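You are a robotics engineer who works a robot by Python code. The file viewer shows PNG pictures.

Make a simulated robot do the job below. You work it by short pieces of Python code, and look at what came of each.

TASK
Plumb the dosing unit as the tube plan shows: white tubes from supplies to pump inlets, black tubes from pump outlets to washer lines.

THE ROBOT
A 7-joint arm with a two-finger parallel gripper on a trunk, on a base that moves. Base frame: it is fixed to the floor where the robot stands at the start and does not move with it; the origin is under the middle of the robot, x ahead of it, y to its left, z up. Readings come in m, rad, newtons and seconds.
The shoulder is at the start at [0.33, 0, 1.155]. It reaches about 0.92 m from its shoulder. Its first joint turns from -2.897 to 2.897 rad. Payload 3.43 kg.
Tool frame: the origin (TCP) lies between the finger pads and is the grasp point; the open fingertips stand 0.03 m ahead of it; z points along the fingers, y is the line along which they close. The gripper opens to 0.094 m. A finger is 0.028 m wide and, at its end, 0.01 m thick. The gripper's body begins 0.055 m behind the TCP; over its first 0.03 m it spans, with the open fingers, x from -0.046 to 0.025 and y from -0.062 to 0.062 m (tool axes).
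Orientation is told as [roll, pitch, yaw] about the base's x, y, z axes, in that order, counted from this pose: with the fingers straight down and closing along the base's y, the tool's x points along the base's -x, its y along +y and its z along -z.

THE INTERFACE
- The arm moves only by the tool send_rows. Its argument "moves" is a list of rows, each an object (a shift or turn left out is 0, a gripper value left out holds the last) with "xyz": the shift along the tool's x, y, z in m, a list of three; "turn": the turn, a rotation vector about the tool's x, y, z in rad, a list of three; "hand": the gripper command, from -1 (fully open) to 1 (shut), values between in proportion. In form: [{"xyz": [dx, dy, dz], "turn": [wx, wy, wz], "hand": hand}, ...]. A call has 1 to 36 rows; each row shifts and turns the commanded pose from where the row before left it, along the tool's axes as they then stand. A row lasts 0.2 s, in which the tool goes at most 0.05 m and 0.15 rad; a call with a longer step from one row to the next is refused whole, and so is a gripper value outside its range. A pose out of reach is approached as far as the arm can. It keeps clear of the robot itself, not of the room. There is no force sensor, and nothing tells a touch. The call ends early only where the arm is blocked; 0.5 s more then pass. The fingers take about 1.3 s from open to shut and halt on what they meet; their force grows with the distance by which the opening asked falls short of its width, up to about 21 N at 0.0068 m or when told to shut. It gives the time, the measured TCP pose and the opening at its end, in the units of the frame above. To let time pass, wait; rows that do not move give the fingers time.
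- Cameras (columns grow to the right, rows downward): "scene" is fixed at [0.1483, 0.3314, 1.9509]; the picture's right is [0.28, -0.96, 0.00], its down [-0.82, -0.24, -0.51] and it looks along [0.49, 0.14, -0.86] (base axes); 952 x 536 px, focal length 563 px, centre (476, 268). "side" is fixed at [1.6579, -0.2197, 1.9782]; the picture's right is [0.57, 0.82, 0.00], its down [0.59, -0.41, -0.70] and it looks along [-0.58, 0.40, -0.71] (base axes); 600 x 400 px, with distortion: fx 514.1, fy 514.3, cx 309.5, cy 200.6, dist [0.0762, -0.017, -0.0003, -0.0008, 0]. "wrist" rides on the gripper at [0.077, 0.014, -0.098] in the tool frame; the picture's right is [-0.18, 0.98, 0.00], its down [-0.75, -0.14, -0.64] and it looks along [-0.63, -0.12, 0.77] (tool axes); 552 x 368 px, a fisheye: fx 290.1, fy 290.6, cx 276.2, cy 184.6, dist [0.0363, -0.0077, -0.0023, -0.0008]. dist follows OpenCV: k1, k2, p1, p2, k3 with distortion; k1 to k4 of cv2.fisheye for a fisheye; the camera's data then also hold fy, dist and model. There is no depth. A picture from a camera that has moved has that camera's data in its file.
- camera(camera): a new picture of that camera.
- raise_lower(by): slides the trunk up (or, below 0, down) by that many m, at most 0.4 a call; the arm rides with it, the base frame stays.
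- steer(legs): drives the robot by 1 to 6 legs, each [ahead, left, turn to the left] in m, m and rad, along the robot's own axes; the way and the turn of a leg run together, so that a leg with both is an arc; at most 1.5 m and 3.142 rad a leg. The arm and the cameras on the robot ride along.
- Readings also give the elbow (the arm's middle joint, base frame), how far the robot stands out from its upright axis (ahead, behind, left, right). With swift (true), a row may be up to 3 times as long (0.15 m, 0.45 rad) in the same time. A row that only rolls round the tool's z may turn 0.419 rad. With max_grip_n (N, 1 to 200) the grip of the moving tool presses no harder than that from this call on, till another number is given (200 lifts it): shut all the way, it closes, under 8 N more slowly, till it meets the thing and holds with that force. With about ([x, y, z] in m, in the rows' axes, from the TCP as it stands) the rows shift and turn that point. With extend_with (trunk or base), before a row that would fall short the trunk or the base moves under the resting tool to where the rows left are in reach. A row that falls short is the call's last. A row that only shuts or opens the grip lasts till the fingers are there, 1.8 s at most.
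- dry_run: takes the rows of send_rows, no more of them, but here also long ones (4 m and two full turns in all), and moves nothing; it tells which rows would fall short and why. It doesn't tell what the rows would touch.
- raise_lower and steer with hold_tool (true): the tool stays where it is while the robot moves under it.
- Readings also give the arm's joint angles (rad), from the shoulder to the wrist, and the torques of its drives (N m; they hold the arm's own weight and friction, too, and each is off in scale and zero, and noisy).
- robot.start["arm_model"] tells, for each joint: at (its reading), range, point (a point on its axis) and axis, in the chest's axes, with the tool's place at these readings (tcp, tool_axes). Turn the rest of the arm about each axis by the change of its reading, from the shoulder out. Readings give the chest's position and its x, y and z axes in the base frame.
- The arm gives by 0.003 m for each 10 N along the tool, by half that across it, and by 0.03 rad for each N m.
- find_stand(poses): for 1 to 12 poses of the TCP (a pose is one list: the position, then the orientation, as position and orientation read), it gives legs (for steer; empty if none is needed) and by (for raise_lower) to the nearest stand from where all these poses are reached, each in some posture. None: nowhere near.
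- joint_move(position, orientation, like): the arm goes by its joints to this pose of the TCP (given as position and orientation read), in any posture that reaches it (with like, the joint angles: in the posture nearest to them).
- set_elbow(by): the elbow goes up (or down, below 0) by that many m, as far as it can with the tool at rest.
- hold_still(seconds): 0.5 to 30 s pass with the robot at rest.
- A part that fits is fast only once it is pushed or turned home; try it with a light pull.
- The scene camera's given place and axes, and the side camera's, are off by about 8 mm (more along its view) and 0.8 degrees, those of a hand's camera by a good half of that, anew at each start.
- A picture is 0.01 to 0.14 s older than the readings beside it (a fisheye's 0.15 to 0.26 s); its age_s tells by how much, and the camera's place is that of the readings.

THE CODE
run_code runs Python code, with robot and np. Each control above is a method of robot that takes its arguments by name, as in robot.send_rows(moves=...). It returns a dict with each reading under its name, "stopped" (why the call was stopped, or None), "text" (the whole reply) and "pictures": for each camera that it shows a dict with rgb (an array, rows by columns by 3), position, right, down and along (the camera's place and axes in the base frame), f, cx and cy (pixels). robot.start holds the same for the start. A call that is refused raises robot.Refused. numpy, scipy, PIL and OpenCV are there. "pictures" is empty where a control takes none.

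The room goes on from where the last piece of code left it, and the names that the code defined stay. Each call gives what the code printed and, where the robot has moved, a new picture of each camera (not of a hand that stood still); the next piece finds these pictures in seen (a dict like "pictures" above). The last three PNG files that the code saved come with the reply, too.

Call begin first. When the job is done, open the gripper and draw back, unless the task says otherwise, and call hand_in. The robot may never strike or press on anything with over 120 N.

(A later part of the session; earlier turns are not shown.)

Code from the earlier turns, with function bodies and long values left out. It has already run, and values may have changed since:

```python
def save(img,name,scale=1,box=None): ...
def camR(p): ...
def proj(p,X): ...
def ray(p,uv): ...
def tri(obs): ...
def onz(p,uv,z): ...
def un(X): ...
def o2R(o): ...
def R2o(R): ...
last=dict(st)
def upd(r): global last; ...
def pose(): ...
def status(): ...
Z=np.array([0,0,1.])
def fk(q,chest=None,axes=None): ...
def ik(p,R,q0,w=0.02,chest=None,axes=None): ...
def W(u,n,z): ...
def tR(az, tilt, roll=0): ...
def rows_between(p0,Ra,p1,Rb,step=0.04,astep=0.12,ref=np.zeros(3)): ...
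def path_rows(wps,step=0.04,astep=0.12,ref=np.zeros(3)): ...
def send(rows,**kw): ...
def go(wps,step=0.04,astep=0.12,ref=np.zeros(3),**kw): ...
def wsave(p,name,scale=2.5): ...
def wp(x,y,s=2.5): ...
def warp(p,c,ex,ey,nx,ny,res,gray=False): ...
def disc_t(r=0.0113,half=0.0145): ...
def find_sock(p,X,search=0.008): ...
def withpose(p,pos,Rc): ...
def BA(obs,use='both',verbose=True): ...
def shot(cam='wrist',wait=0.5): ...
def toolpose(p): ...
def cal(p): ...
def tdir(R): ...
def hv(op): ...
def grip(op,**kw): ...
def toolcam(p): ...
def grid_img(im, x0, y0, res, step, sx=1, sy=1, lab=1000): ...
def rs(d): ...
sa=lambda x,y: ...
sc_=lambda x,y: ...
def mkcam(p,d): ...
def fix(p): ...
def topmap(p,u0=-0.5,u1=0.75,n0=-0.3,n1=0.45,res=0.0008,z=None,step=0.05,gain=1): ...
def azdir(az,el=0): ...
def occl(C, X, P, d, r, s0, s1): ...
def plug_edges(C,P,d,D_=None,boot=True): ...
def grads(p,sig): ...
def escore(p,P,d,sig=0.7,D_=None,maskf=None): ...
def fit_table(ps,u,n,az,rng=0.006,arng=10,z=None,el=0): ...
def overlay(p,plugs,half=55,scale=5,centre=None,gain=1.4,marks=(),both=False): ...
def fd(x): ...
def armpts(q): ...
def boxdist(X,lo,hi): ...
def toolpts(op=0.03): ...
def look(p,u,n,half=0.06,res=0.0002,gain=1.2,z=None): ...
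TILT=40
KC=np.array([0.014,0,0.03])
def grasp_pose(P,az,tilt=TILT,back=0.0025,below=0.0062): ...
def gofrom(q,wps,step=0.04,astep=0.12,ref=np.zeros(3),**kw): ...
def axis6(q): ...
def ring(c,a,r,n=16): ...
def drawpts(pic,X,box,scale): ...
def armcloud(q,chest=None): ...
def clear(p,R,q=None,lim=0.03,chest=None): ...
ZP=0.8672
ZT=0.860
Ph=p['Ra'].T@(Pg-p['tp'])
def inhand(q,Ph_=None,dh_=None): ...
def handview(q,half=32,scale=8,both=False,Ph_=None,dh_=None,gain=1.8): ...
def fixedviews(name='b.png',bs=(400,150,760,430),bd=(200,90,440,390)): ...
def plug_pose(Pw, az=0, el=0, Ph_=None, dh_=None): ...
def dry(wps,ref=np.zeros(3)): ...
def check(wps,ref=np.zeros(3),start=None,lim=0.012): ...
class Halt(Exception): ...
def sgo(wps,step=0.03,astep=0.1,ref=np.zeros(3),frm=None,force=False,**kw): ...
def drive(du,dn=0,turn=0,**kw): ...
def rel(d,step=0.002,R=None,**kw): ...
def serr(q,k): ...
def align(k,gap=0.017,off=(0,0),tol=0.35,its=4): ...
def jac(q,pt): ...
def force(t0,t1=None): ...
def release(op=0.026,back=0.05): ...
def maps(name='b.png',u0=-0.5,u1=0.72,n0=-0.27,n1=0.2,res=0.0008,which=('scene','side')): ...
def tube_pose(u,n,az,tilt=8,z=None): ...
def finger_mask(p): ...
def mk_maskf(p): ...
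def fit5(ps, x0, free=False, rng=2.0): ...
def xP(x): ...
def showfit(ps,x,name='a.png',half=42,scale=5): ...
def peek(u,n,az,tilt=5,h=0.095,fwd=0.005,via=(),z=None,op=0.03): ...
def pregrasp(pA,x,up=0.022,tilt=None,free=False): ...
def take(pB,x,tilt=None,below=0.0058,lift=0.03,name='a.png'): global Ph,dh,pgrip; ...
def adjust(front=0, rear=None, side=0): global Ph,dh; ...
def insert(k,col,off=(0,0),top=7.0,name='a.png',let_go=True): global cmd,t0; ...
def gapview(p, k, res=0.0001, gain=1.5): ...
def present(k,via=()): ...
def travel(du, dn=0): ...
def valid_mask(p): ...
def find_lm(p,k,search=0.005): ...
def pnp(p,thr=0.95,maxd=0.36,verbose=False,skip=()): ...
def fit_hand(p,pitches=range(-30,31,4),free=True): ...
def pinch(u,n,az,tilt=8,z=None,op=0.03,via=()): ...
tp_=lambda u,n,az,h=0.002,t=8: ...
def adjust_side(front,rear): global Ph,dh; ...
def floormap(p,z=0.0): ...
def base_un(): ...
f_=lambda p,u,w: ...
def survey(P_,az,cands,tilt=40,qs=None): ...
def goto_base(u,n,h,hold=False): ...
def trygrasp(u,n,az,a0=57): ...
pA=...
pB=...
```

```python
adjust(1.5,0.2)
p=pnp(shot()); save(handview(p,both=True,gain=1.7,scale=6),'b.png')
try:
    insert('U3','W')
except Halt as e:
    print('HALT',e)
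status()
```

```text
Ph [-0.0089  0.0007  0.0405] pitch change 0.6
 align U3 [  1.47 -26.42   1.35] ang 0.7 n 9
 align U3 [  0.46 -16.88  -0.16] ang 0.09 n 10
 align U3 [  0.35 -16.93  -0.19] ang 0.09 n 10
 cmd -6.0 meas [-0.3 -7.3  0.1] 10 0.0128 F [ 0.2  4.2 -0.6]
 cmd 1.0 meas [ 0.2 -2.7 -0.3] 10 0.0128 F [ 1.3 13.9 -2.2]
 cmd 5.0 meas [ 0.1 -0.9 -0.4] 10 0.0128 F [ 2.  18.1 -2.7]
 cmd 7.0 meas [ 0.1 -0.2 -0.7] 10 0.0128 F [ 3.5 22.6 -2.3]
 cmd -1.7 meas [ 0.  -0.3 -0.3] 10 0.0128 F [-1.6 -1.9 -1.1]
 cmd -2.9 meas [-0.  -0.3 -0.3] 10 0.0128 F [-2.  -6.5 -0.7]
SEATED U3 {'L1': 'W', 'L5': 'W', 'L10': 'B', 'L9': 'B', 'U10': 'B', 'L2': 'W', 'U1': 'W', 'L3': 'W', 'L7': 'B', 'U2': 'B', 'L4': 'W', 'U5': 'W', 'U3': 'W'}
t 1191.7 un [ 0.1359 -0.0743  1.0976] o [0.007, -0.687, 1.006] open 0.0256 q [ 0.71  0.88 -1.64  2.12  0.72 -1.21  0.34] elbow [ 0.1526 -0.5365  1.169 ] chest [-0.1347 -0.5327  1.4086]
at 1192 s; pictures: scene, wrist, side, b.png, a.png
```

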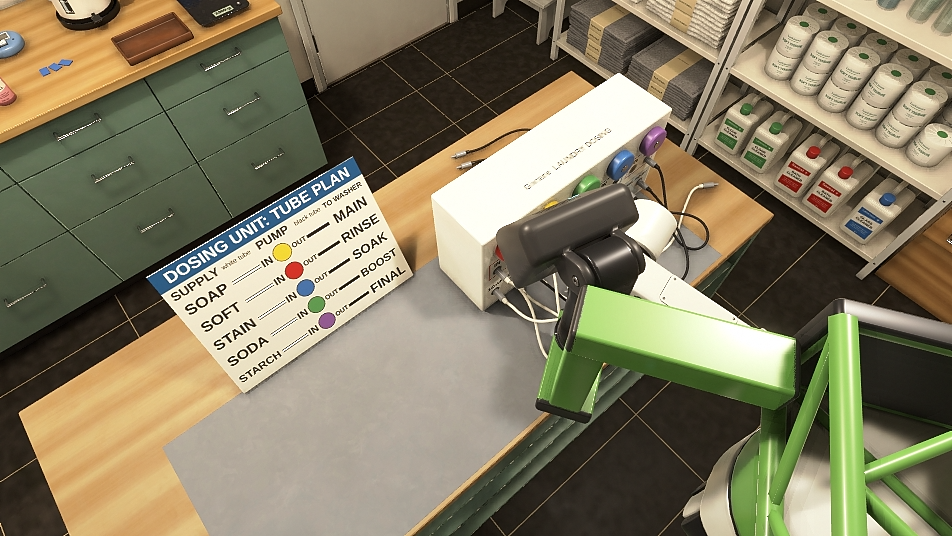

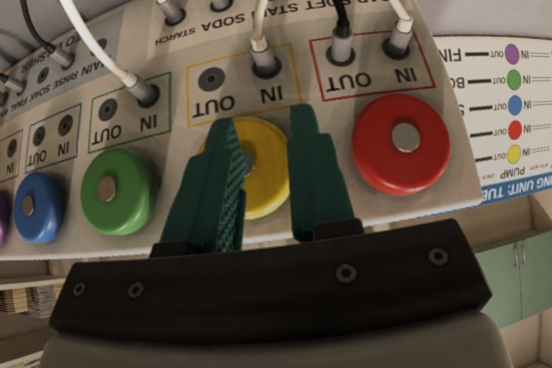

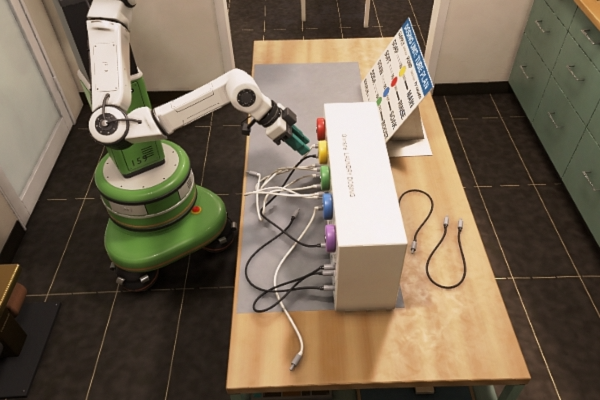

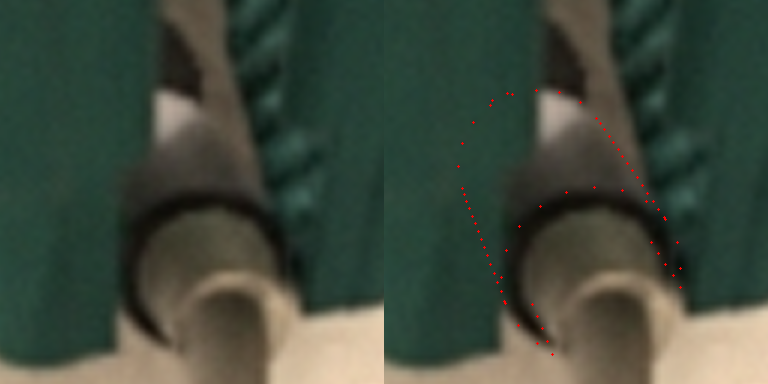

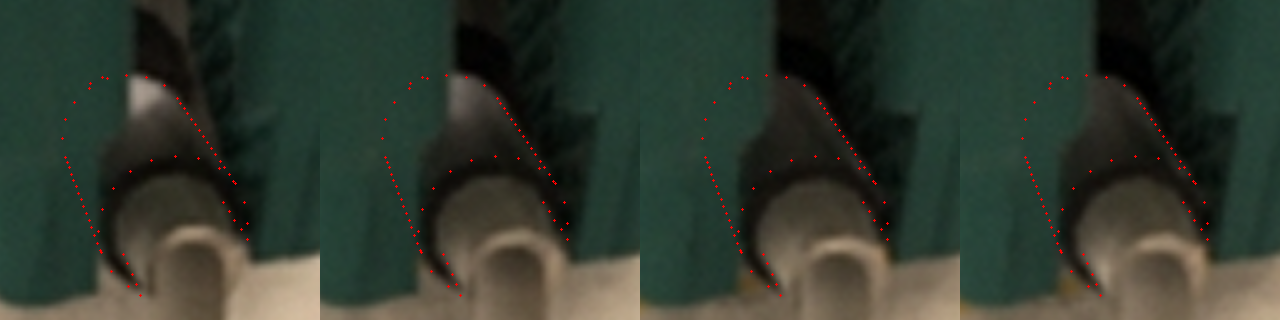

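```python
c=un(np.array(last['chest position']))
try:
    sgo([(W(c[0]+0.29,-0.13,1.13),tR(0,25)),(W(c[0]+0.33,-0.12,1.25),tR(0,20))])
    goto_base(0.56,-0.71,0)
    maps('b.png',u0=-0.1,u1=0.72,n0=-0.3,n1=0.05,res=0.0006)
    goto_base(0.67,-0.63,40); goto_base(0.71,-0.58,57)
    sgo([(W(0.45,0.28,1.22),tR(75,-5))])
    p=pnp(shot())
    save(topmap(p,0.05,0.72,0.1,0.44,0.0005),'a.png')
except Halt as e: print('HALT',e)
status(); print(base_un())
```

```text
t 1207.4 un [0.4505 0.2788 1.2203] o [0.003, 0.086, 2.318] open 0.0256 q [ 0.15  1.48 -1.45  1.55  1.49 -1.78  0.07] elbow [0.7353 0.1207 1.3887] chest [ 0.7146 -0.2481  1.4151]
[ 0.7097 -0.5776 57.1812]
at 1207 s; pictures: scene, wrist, side, b.png, a.png
```

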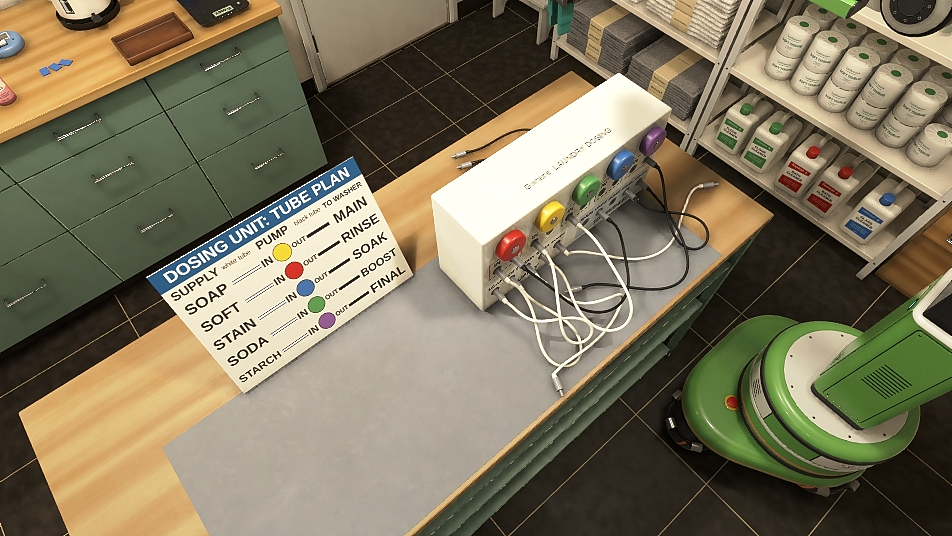

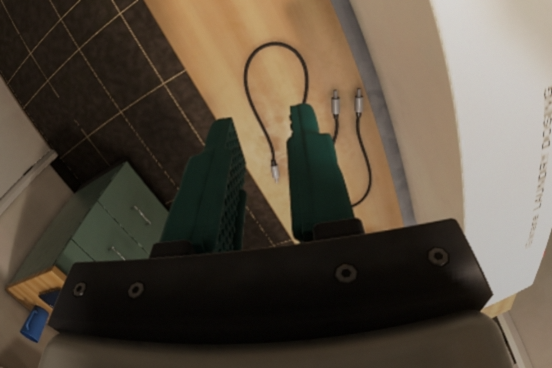

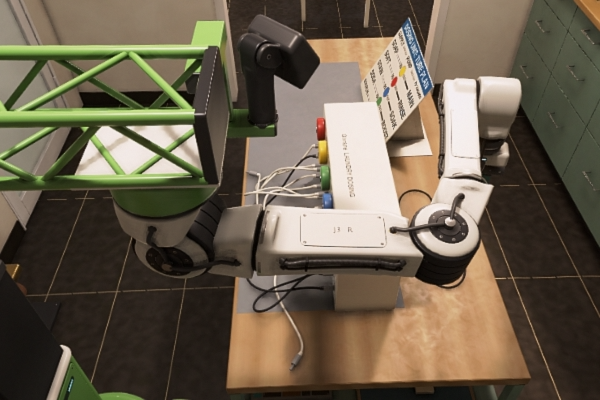

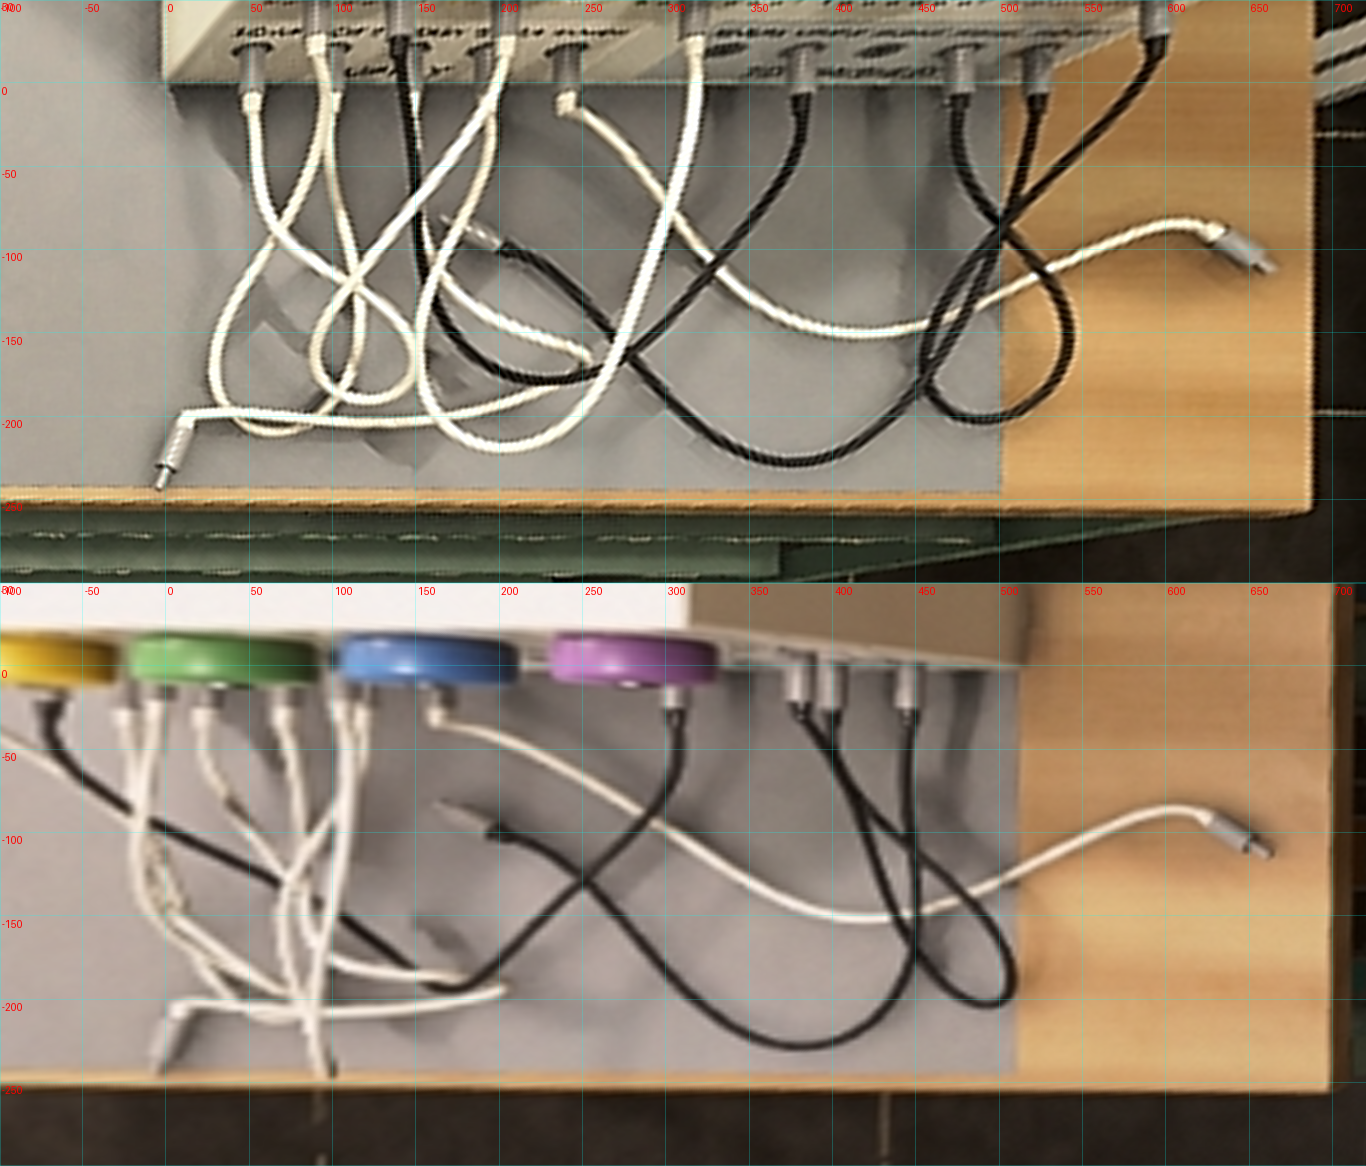

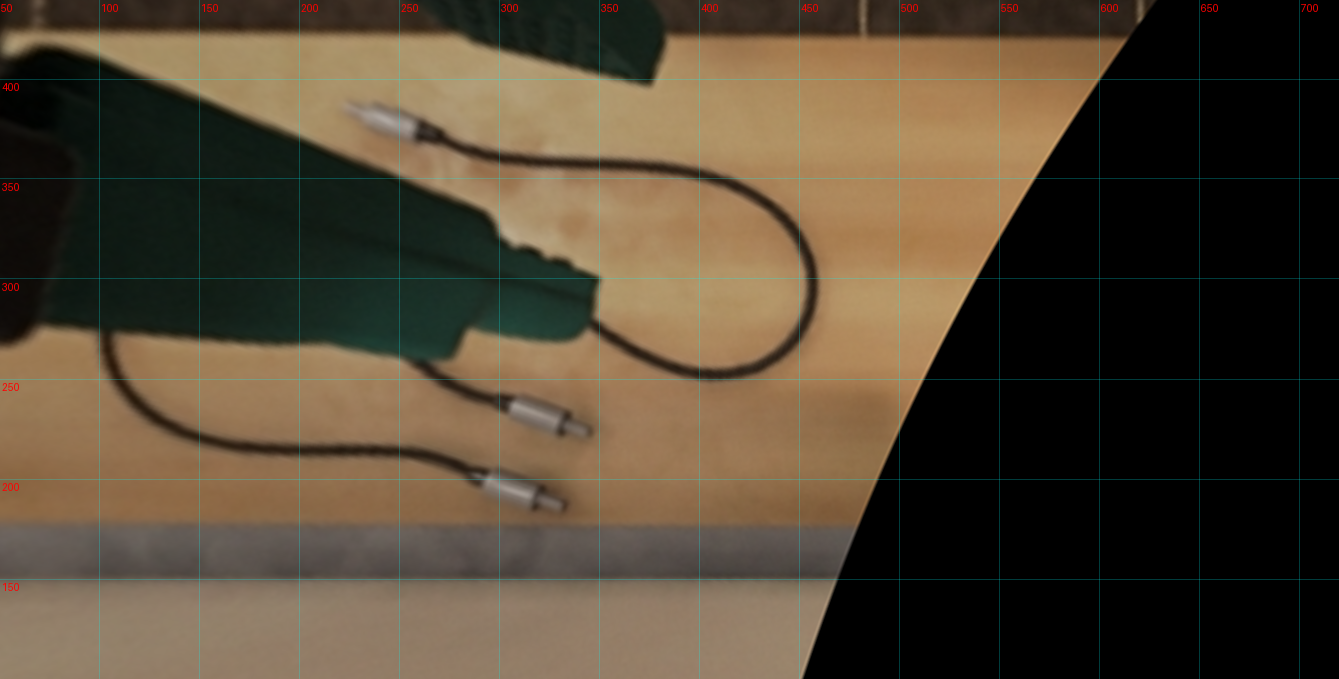

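```python
def trypinch(u,n,az,tilt=8,a0=75,then=()):
    gp,gR=tube_pose(u,n,az,tilt)
    k=max(1,int(abs(az-a0)/50)); wps=[(W(u+0.02,n,1.2),tR(a0+(az-a0)*(i+1)/k,0)) for i in range(k)]+[(gp+Z*0.06,gR),(gp,gR)]+list(then)
    t,w,q=check(wps,lim=0.03); print(u,n,az,tilt,'|',t[:200],w,q.round(2))
trypinch(0.457,0.30,0,0,then=[tp_(0.66,0.29,0,0.004,0)])
trypinch(0.457,0.30,180,8,then=[tp_(0.66,0.29,180,0.004,8)])
trypinch(0.39,0.355,82,8,then=[tp_(0.60,0.345,82,0.004,8)])
def trygrasp(u,n,az,a0=75):
    gp,gR=grasp_pose(W(u,n,ZP),az,TILT)
    k=max(1,int(abs(az-a0)/50)); wps=[(W(u+0.05,n,1.2),tR(a0+(az-a0)*(i+1)/k,0)) for i in range(k)]+[(gp+Z*0.06,gR),(gp,gR)]
    t,w,q=check(wps,lim=0.03); print(u,n,az,'|',t[:260],w,q.round(2))
trygrasp(0.44,0.375,73); trygrasp(0.44,0.375,90)
```

```text
0.457 0.3 0 0 | every row is in reach {'unit-fore': 0.003} [ 0.55  1.02 -1.8   1.36  1.06 -1.27  0.94]
0.457 0.3 180 8 | every row is in reach {'unit-fore': 0.022} [ 0.48  1.09 -1.83  1.26  1.28 -1.3  -2.27]
0.39 0.355 82 8 | would fall short: row 5, 6 (row 5: the arm is stretched; short by 0.06 m and 0.0 rad; another posture of the arm reaches the last pose; with extend_with the robot looks for a place from which the rows {'unit-fore': 0.017} [-0.24  1.1  -1.88  0.03  2.02 -1.09 -1.24]
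0.44 0.375 73 | every row is in reach {} [ 0.2   0.89 -1.38  0.94  1.4  -0.75 -0.8 ]
0.44 0.375 90 | would fall short: row 6 (row 6: the arm is stretched; short by 0.03 m and 0.0 rad; the last pose is in reach with the trunk moved by -0.05 m; with extend_with the robot looks for a place from which the rows are in reach) {} [-0.09  0.99 -1.04  0.41  1.61 -1.01 -1.46]
at 1207 s; pictures: scene, wrist, side
```

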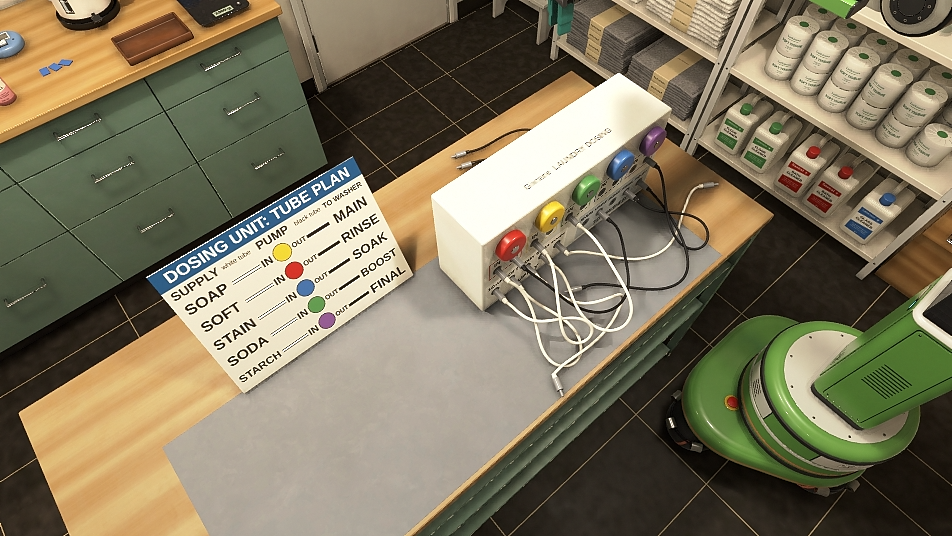

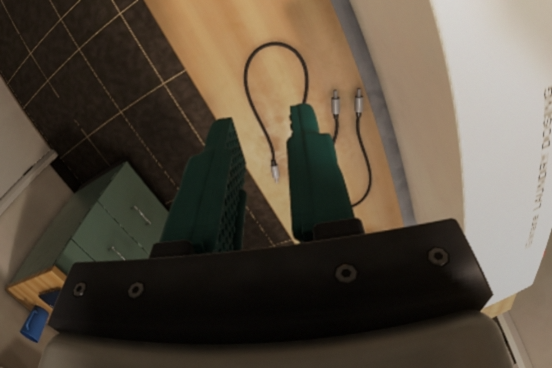

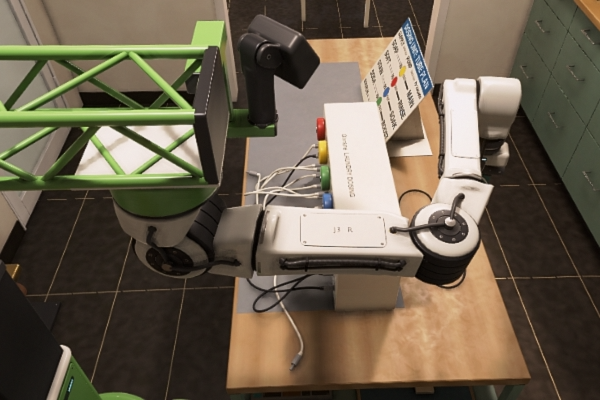

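```python
def clr():
    p_,R=pose(); return clear(p_,R,np.array(last['joint angles']),0.05)
try:
    grip(0.03)
    gp,gR=tube_pose(0.457,0.30,180,10)
    sgo([(W(0.48,0.30,1.2),tR(128,0)),(W(0.47,0.30,1.15),tR(180,5)),(gp+Z*0.12,gR)]); print(clr())
    sgo([(gp+Z*0.06,gR)]); print(clr())
    p=pnp(shot()); save(look(p,0.457,0.30,half=0.07,res=0.00025,z=ZT+0.003),'a.png')
    print(check([(gp,gR)],lim=0.04))
except Halt as e: print('HALT',e)
status()
```

```text
{}
{}
('every row is in reach', {'unit-fore': 0.018}, array([-0.2069,  1.089 , -1.6054,  0.5997,  1.4475, -1.2764, -2.3314]))
t 1215.9 un [0.4581 0.3004 0.9531] o [0.004, -0.175, -2.138] open 0.0299 q [-0.03  1.16 -1.62  0.95  1.41 -1.39 -2.15] elbow [0.6709 0.0901 1.2664] chest [ 0.7143 -0.2479  1.4159]
at 1216 s; pictures: scene, wrist, side, a.png
```

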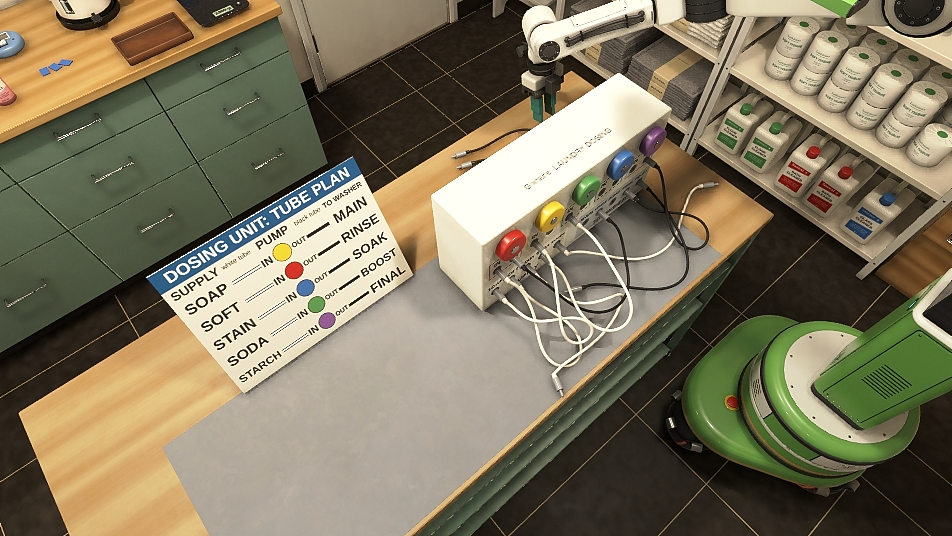

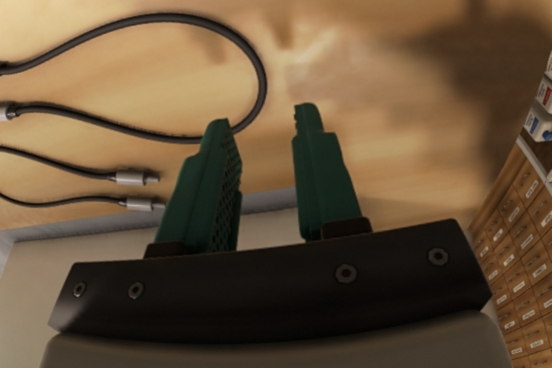

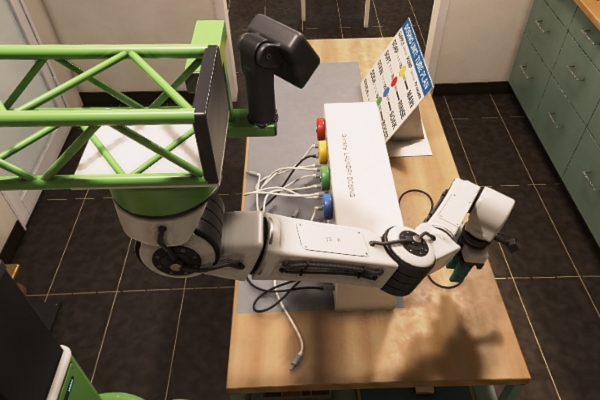

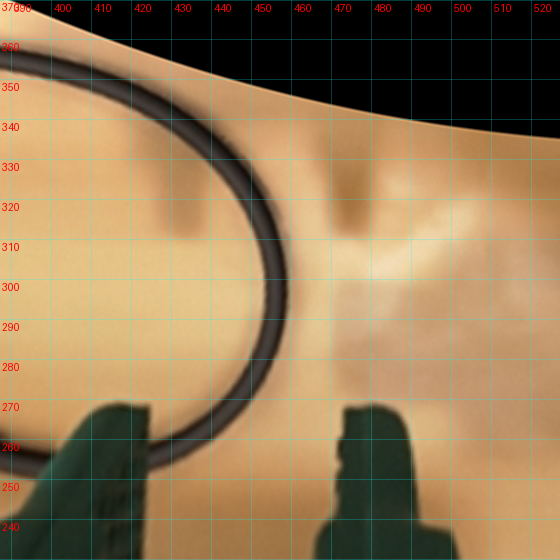

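```python
try:
    gp,gR=tube_pose(0.456,0.297,180,10,ZT+0.0002)
    sgo([(gp+Z*0.025,gR)],step=0.01); print(clr())
    sgo([(gp+Z*0.008,gR)],step=0.006); print(clr())
    sgo([(gp,gR)],step=0.004); print(clr())
    grip(0,max_grip_n=10); print(last['opening'])
    if not 0.003<last['opening']<0.0075: raise Halt('no tube')
    sgo([tp_(0.457,0.297,180,0.006,10),tp_(0.56,0.285,176,0.006,10),tp_(0.668,0.25,168,0.006,10)],step=0.012,astep=0.05,ref=KC)
    sgo([tp_(0.668,0.25,168,0.0015,10)],step=0.004,ref=KC)
    grip(0.022); rel(Z*0.10,step=0.015)
    sgo([(W(0.58,0.31,1.08),tR(120,5)),(W(0.53,0.33,1.06),tR(65,5))])
    p=pnp(shot()); save(topmap(p,0.25,0.72,0.15,0.44,0.0004),'a.png')
except Halt as e: print('HALT',e)
status()
```

```text
{'unit-fore': 0.039}
{'unit-fore': 0.025}
{'unit-fore': 0.018}
0.005
t 1234.9 un [0.5289 0.3285 1.0607] o [0.003, -0.085, 2.15] open 0.0221 q [ 0.33  1.13 -1.44  1.47  1.13 -1.56 -0.05] elbow [0.794  0.0813 1.2594] chest [ 0.7147 -0.2485  1.4109]
at 1235 s; pictures: scene, wrist, side, a.png
```

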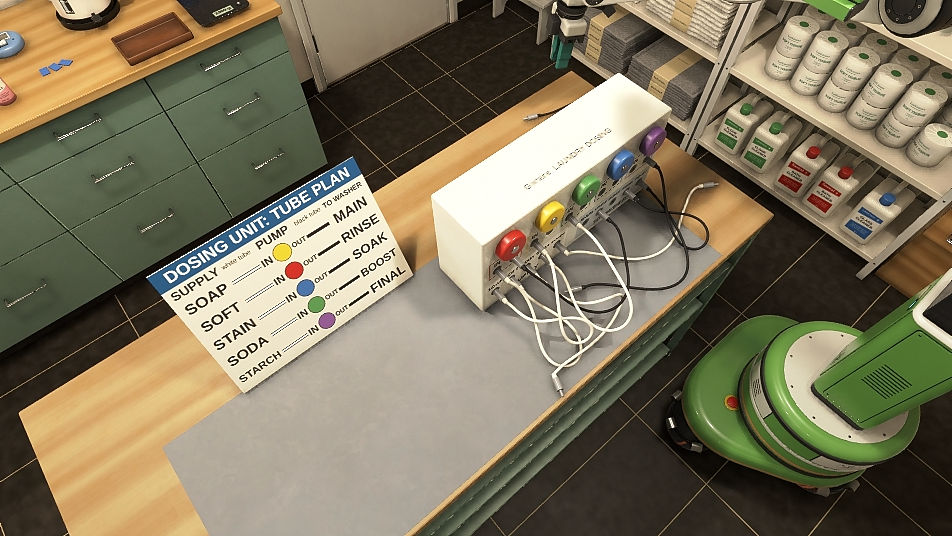

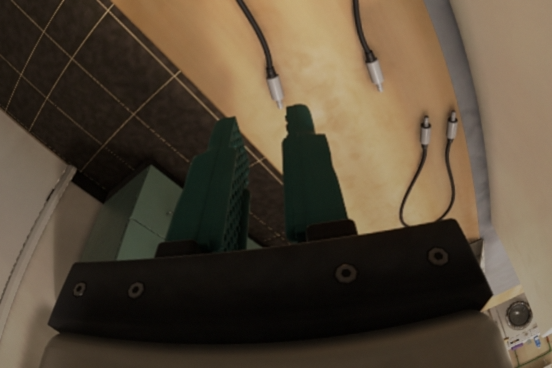

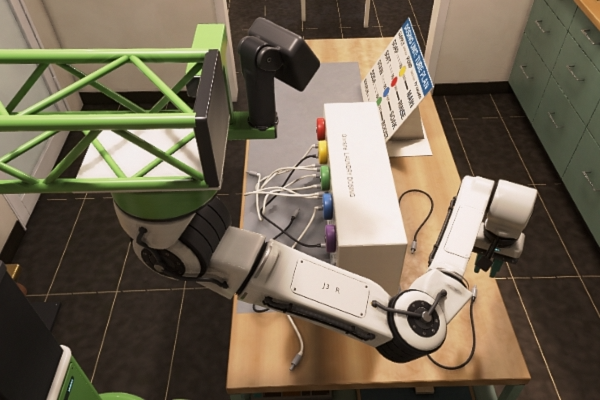

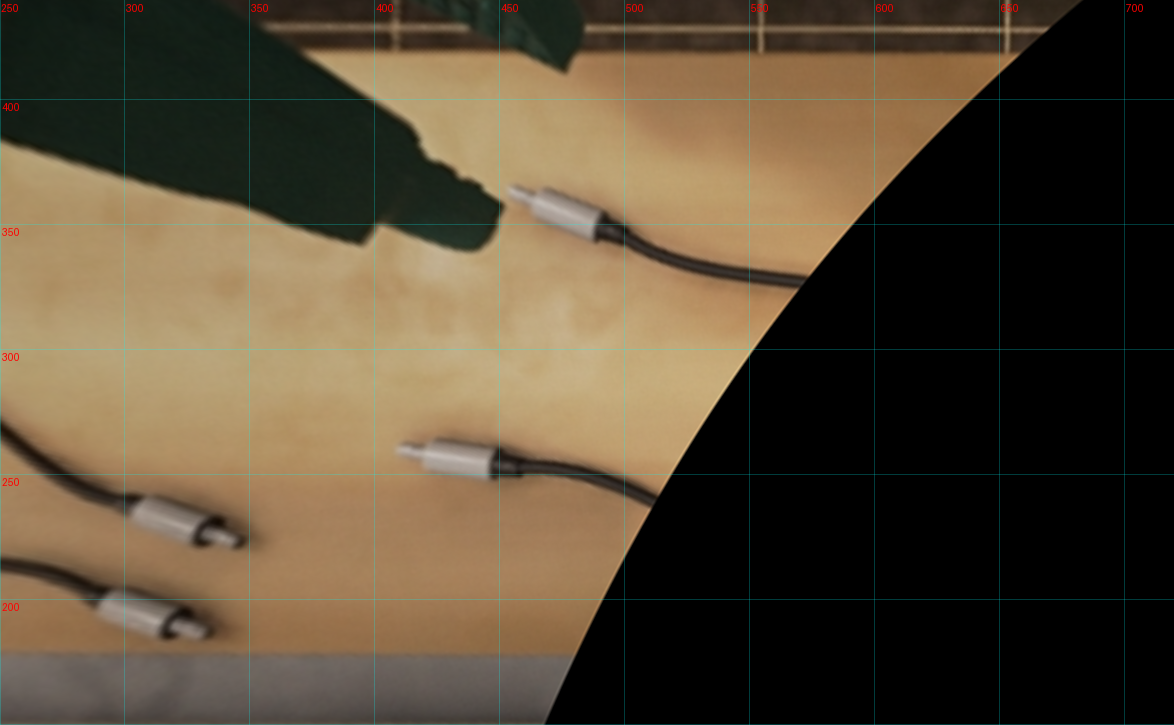

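```python
try:
    pA=peek(0.468,0.358,67,tilt=10,fwd=-0.005)
    f=fit_table([pA],0.466,0.359,67,0.005,8); print(f)
    pB,x=pregrasp(pA,[f[0]*1000,f[1]*1000,ZP*1000,f[2],0]); print(clr())
except Halt as e: print('HALT',e)
status()
```

```text
(np.float64(0.4671967081839442), np.float64(0.3576777400151851), np.float64(68.10032989606387), np.float64(0.17161207680009882))
fit2 [467.6 359.  867.   67.8  -0.6] 0.169
{}
t 1239.8 un [0.4974 0.3477 0.9161] o [-0.001, -0.701, 2.195] open 0.0301 q [ 0.42  0.79 -1.41  1.26  1.11 -0.83 -0.52] elbow [0.7909 0.01   1.1543] chest [ 0.714  -0.2491  1.4097]
at 1240 s; pictures: scene, wrist, side, a.png
```

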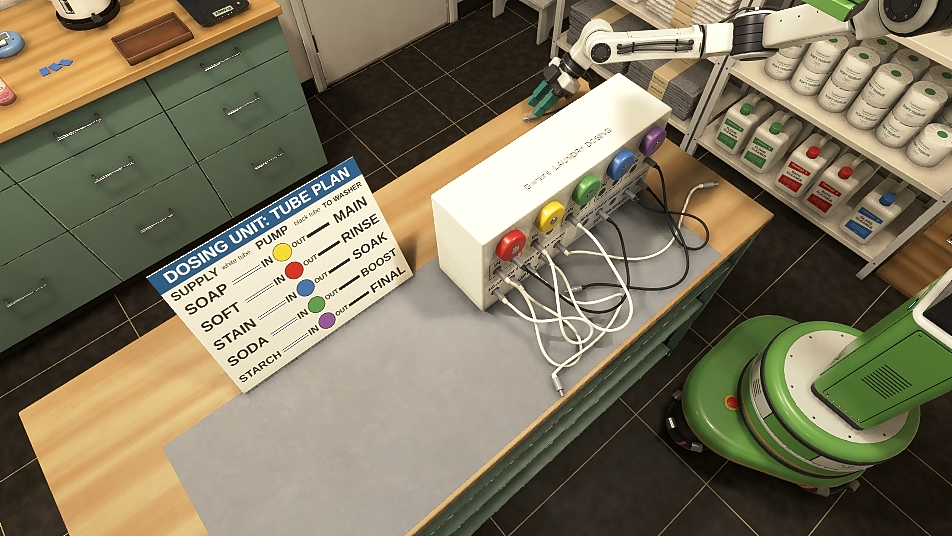

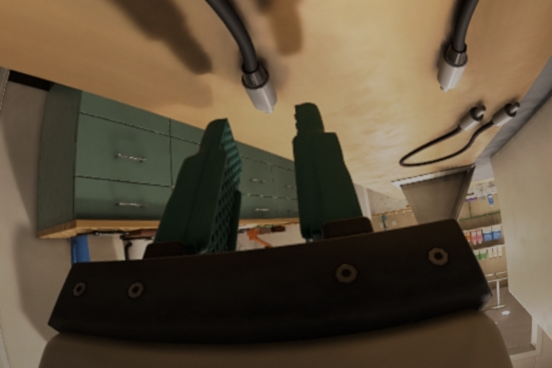

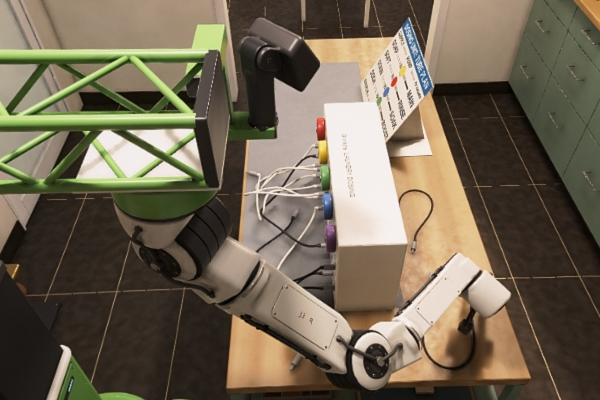

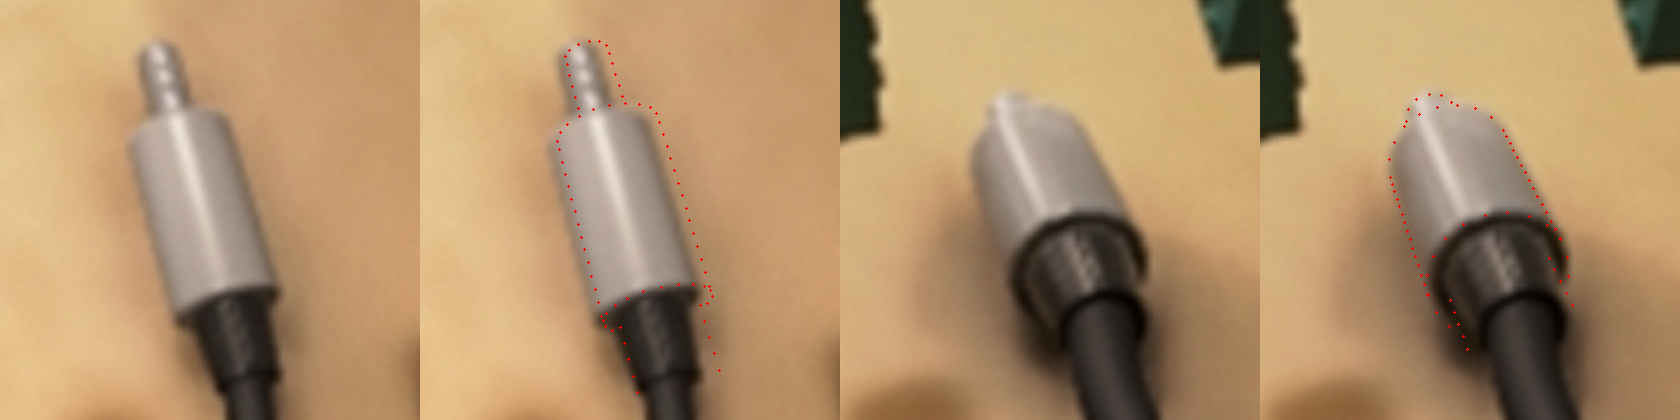

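```python
try:
    x=np.array([467.5,358.8,867.0,67.8,0.3])
    p=take(pB,x,below=0.0062,name='b.png')
    sgo([plug_pose(W(0.49,0.35,1.0),66,6),plug_pose(W(0.53,0.33,1.16),60,16),plug_pose(W(0.57,0.31,1.30),50,26)],step=0.02,astep=0.08,ref=Ph)
    a=shot('side')['rgb']; save(a,'a.png'); status()
    sgo([plug_pose(W(0.61,0.28,1.42),42,33),plug_pose(W(0.64,0.25,1.48),30,35)],step=0.02,astep=0.08,ref=Ph)
except Halt as e: print('HALT',e)
status()
```

```text
Ph [-0.0084  0.0005  0.0402] dh [-0.7675 -0.0012  0.6411]
opening 0.0126
t 1250.2 un [0.6018 0.2872 1.3104] o [-0.002, -1.149, 1.884] open 0.0126 q [ 0.86  0.86 -1.14  2.27  0.96 -1.16  0.16] elbow [ 0.9151 -0.0377  1.1789] chest [ 0.7141 -0.2484  1.4099]
t 1253.7 un [0.6598 0.2161 1.4829] o [0.001, -1.303, 1.537] open 0.0126 q [ 0.59  0.95 -0.62  2.56  0.78 -1.69  0.54] elbow [0.8782 0.0229 1.2205] chest [ 0.714  -0.2484  1.4099]
at 1254 s; pictures: scene, wrist, side, b.png, a.png
```

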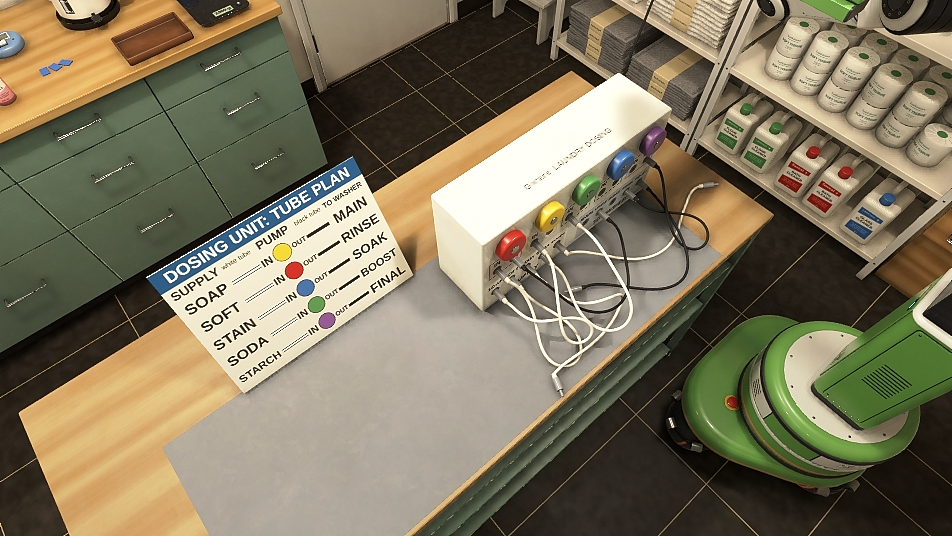

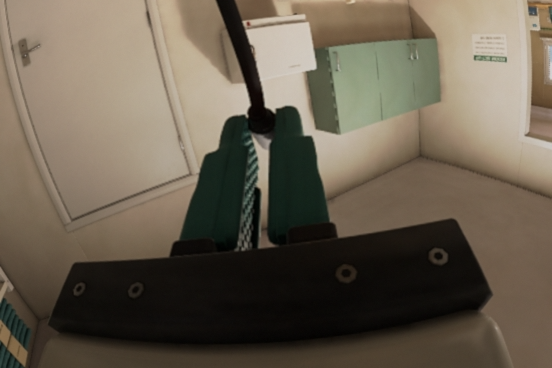

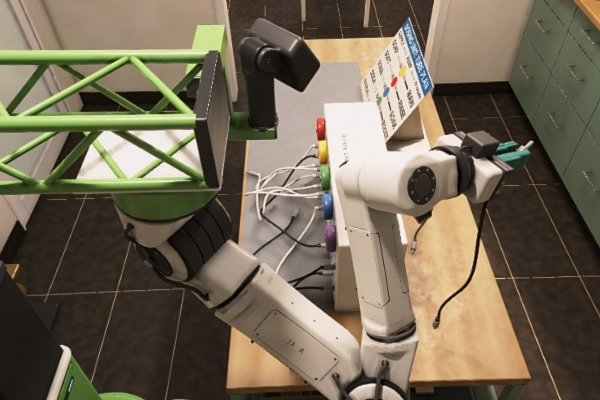

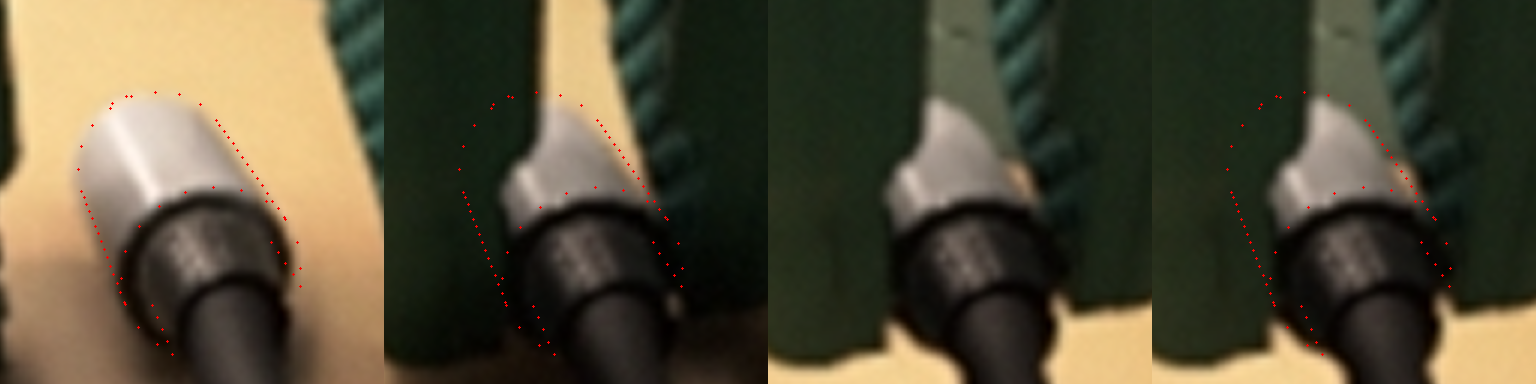

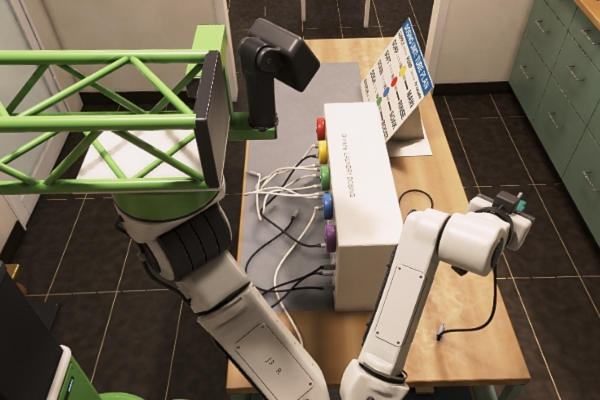

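```python
try:
    sgo([plug_pose(W(0.63,0.28,1.48),33,35)],step=0.015,astep=0.08,ref=Ph)
    r=upd(robot.set_elbow(by=0.16)); print(r['text'][-200:]); status()
    if last['elbow'][2]<1.33: raise Halt('elbow low')
    goto_base(0.58,-0.655,42,True); status(); print(clr())
    goto_base(0.38,-0.70,18,True); status(); print(clr())
except Halt as e: print('HALT',e)
```

```text
heading: [0.9689, -0.3818, 0.998]
stands out: [0.86, 0.45, 0.346, 0.389]
chest position: [1.1481, -0.1056, 1.4099]
chest axes: [[0.543, 0.8398, -0.0002], [-0.8398, 0.543, 0.0], [0.0001, 0.0002, 1.0]]
t 1260.6 un [0.6536 0.2465 1.4835] o [0.009, -1.302, 1.576] open 0.0122 q [ 1.1   1.44 -1.21  2.46  0.81 -0.97  0.94] elbow [ 1.0324 -0.0535  1.3739] chest [ 0.7141 -0.2484  1.4099]
t 1264.5 un [0.6528 0.2441 1.4836] o [0.013, -1.304, 1.568] open 0.0122 q [ 0.82  1.52 -1.26  2.16  0.94 -0.74  0.76] elbow [ 0.985  -0.1382  1.3969] chest [ 0.6704 -0.3398  1.4027]
{}
t 1269.5 un [0.6491 0.2448 1.4822] o [0.009, -1.303, 1.572] open 0.0122 q [ 0.34  1.65 -1.33  1.73  1.4  -0.51  0.3 ] elbow [ 0.8912 -0.222   1.4432] chest [ 0.5913 -0.4463  1.4048]
{}
at 1270 s; pictures: scene, wrist, side
```

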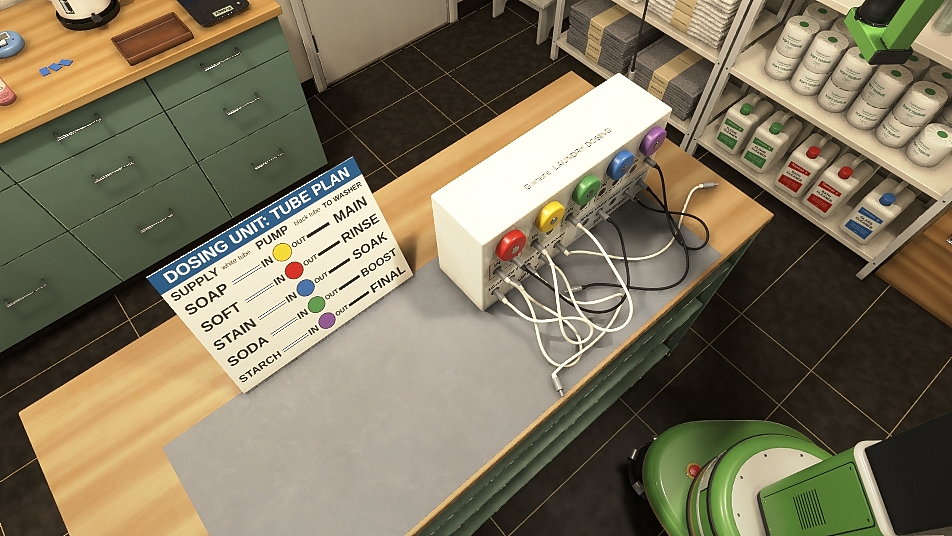

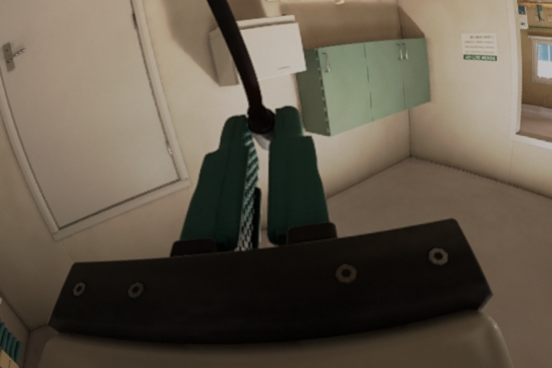

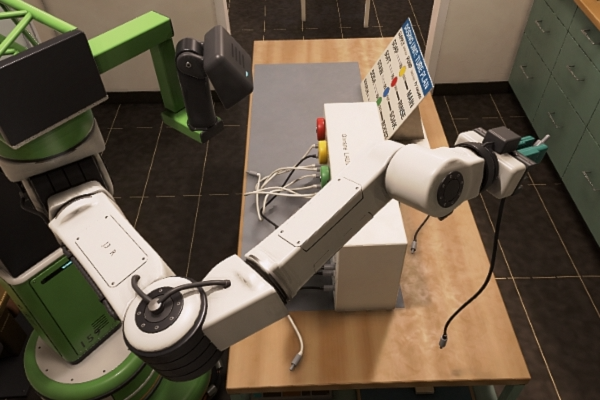

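```python
try:
    sgo([plug_pose(W(0.68,0.18,1.49),28,35)],step=0.02,astep=0.08,ref=Ph)
    goto_base(0.17,-0.71,0,True); status()
    sgo([plug_pose(W(0.77,-0.02,1.5),15,35),plug_pose(W(0.83,-0.13,1.51),5,35)],step=0.02,astep=0.08,ref=Ph)
    upd(robot.hold_still(seconds=2)); status()
    p=pnp(shot()); save(handview(p,both=True,gain=1.7,scale=6),'b.png')
    goto_base(-0.35,-0.71,0); status()
except Halt as e: print('HALT',e)
```

```text
t 1280.3 un [0.7003 0.1434 1.4916] o [-0.006, -1.307, 1.5] open 0.0125 q [ 0.14  1.58 -1.13  1.43  1.84 -0.74 -0.3 ] elbow [ 0.7774 -0.3545  1.4276] chest [ 0.4519 -0.5345  1.4074]
t 1287.1 un [ 0.8351 -0.1711  1.5168] o [-0.002, -1.312, 1.096] open 0.0125 q [ 1.02  1.52 -1.08  2.15  1.7  -0.7   0.1 ] elbow [ 0.7987 -0.67    1.4153] chest [ 0.4517 -0.5345  1.416 ]
t 1291.2 un [ 0.311  -0.1722  1.5168] o [-0.001, -1.311, 1.102] open 0.0125 q [ 1.02  1.52 -1.08  2.15  1.7  -0.7   0.1 ] elbow [ 0.2756 -0.6738  1.418 ] chest [-0.0692 -0.5384  1.4168]
at 1291 s; pictures: scene, wrist, side, b.png
```

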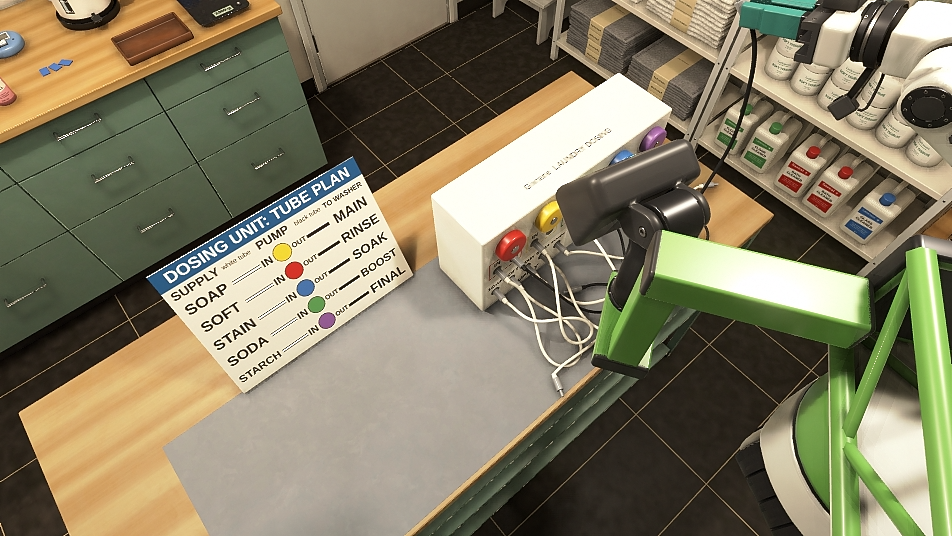

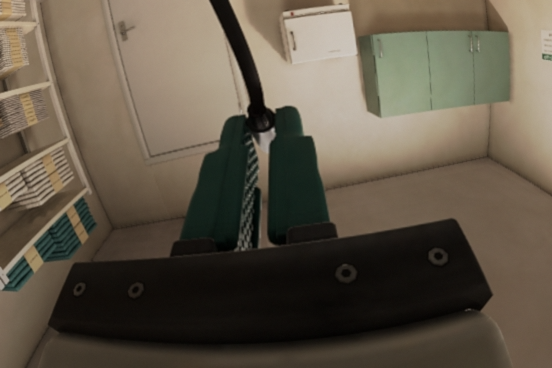

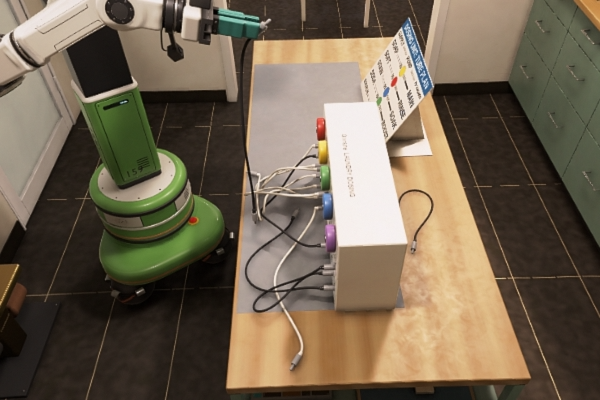

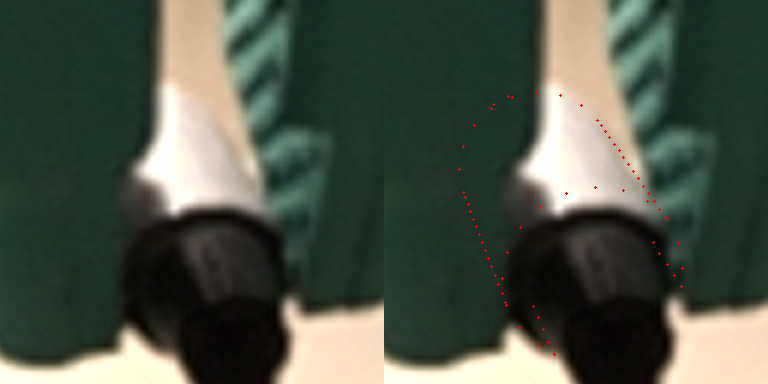

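```python
try:
    goto_base(-0.88,-0.71,0); upd(robot.hold_still(seconds=2))
    sgo([plug_pose(W(-0.24,-0.085,1.46),0,35)],step=0.01,astep=0.06,ref=Ph); upd(robot.hold_still(seconds=3))
    sgo([plug_pose(W(-0.24,-0.085,1.385),0,35)],step=0.008,astep=0.06,ref=Ph)
    a=shot('side',1.0)['rgb'][0:220,180:380]
    sgo([plug_pose(W(-0.19,-0.09,1.365),0,34),plug_pose(W(-0.13,-0.095,1.335),0,32)],step=0.012,astep=0.06,ref=Ph)
    b=shot('side',0.5)['rgb'][0:220,180:380]
    save(np.hstack([a,b]),'a.png',scale=4)
except Halt as e: print('HALT',e)
status()
```

```text
t 1311.7 un [-0.1296 -0.1361  1.3407] o [-0.015, -1.255, 1.019] open 0.0125 q [ 1.    1.42 -1.45  1.98  1.56 -0.48 -0.09] elbow [-0.2468 -0.653   1.3527] chest [-0.5961 -0.5285  1.4096]
at 1312 s; pictures: scene, wrist, side, a.png
```

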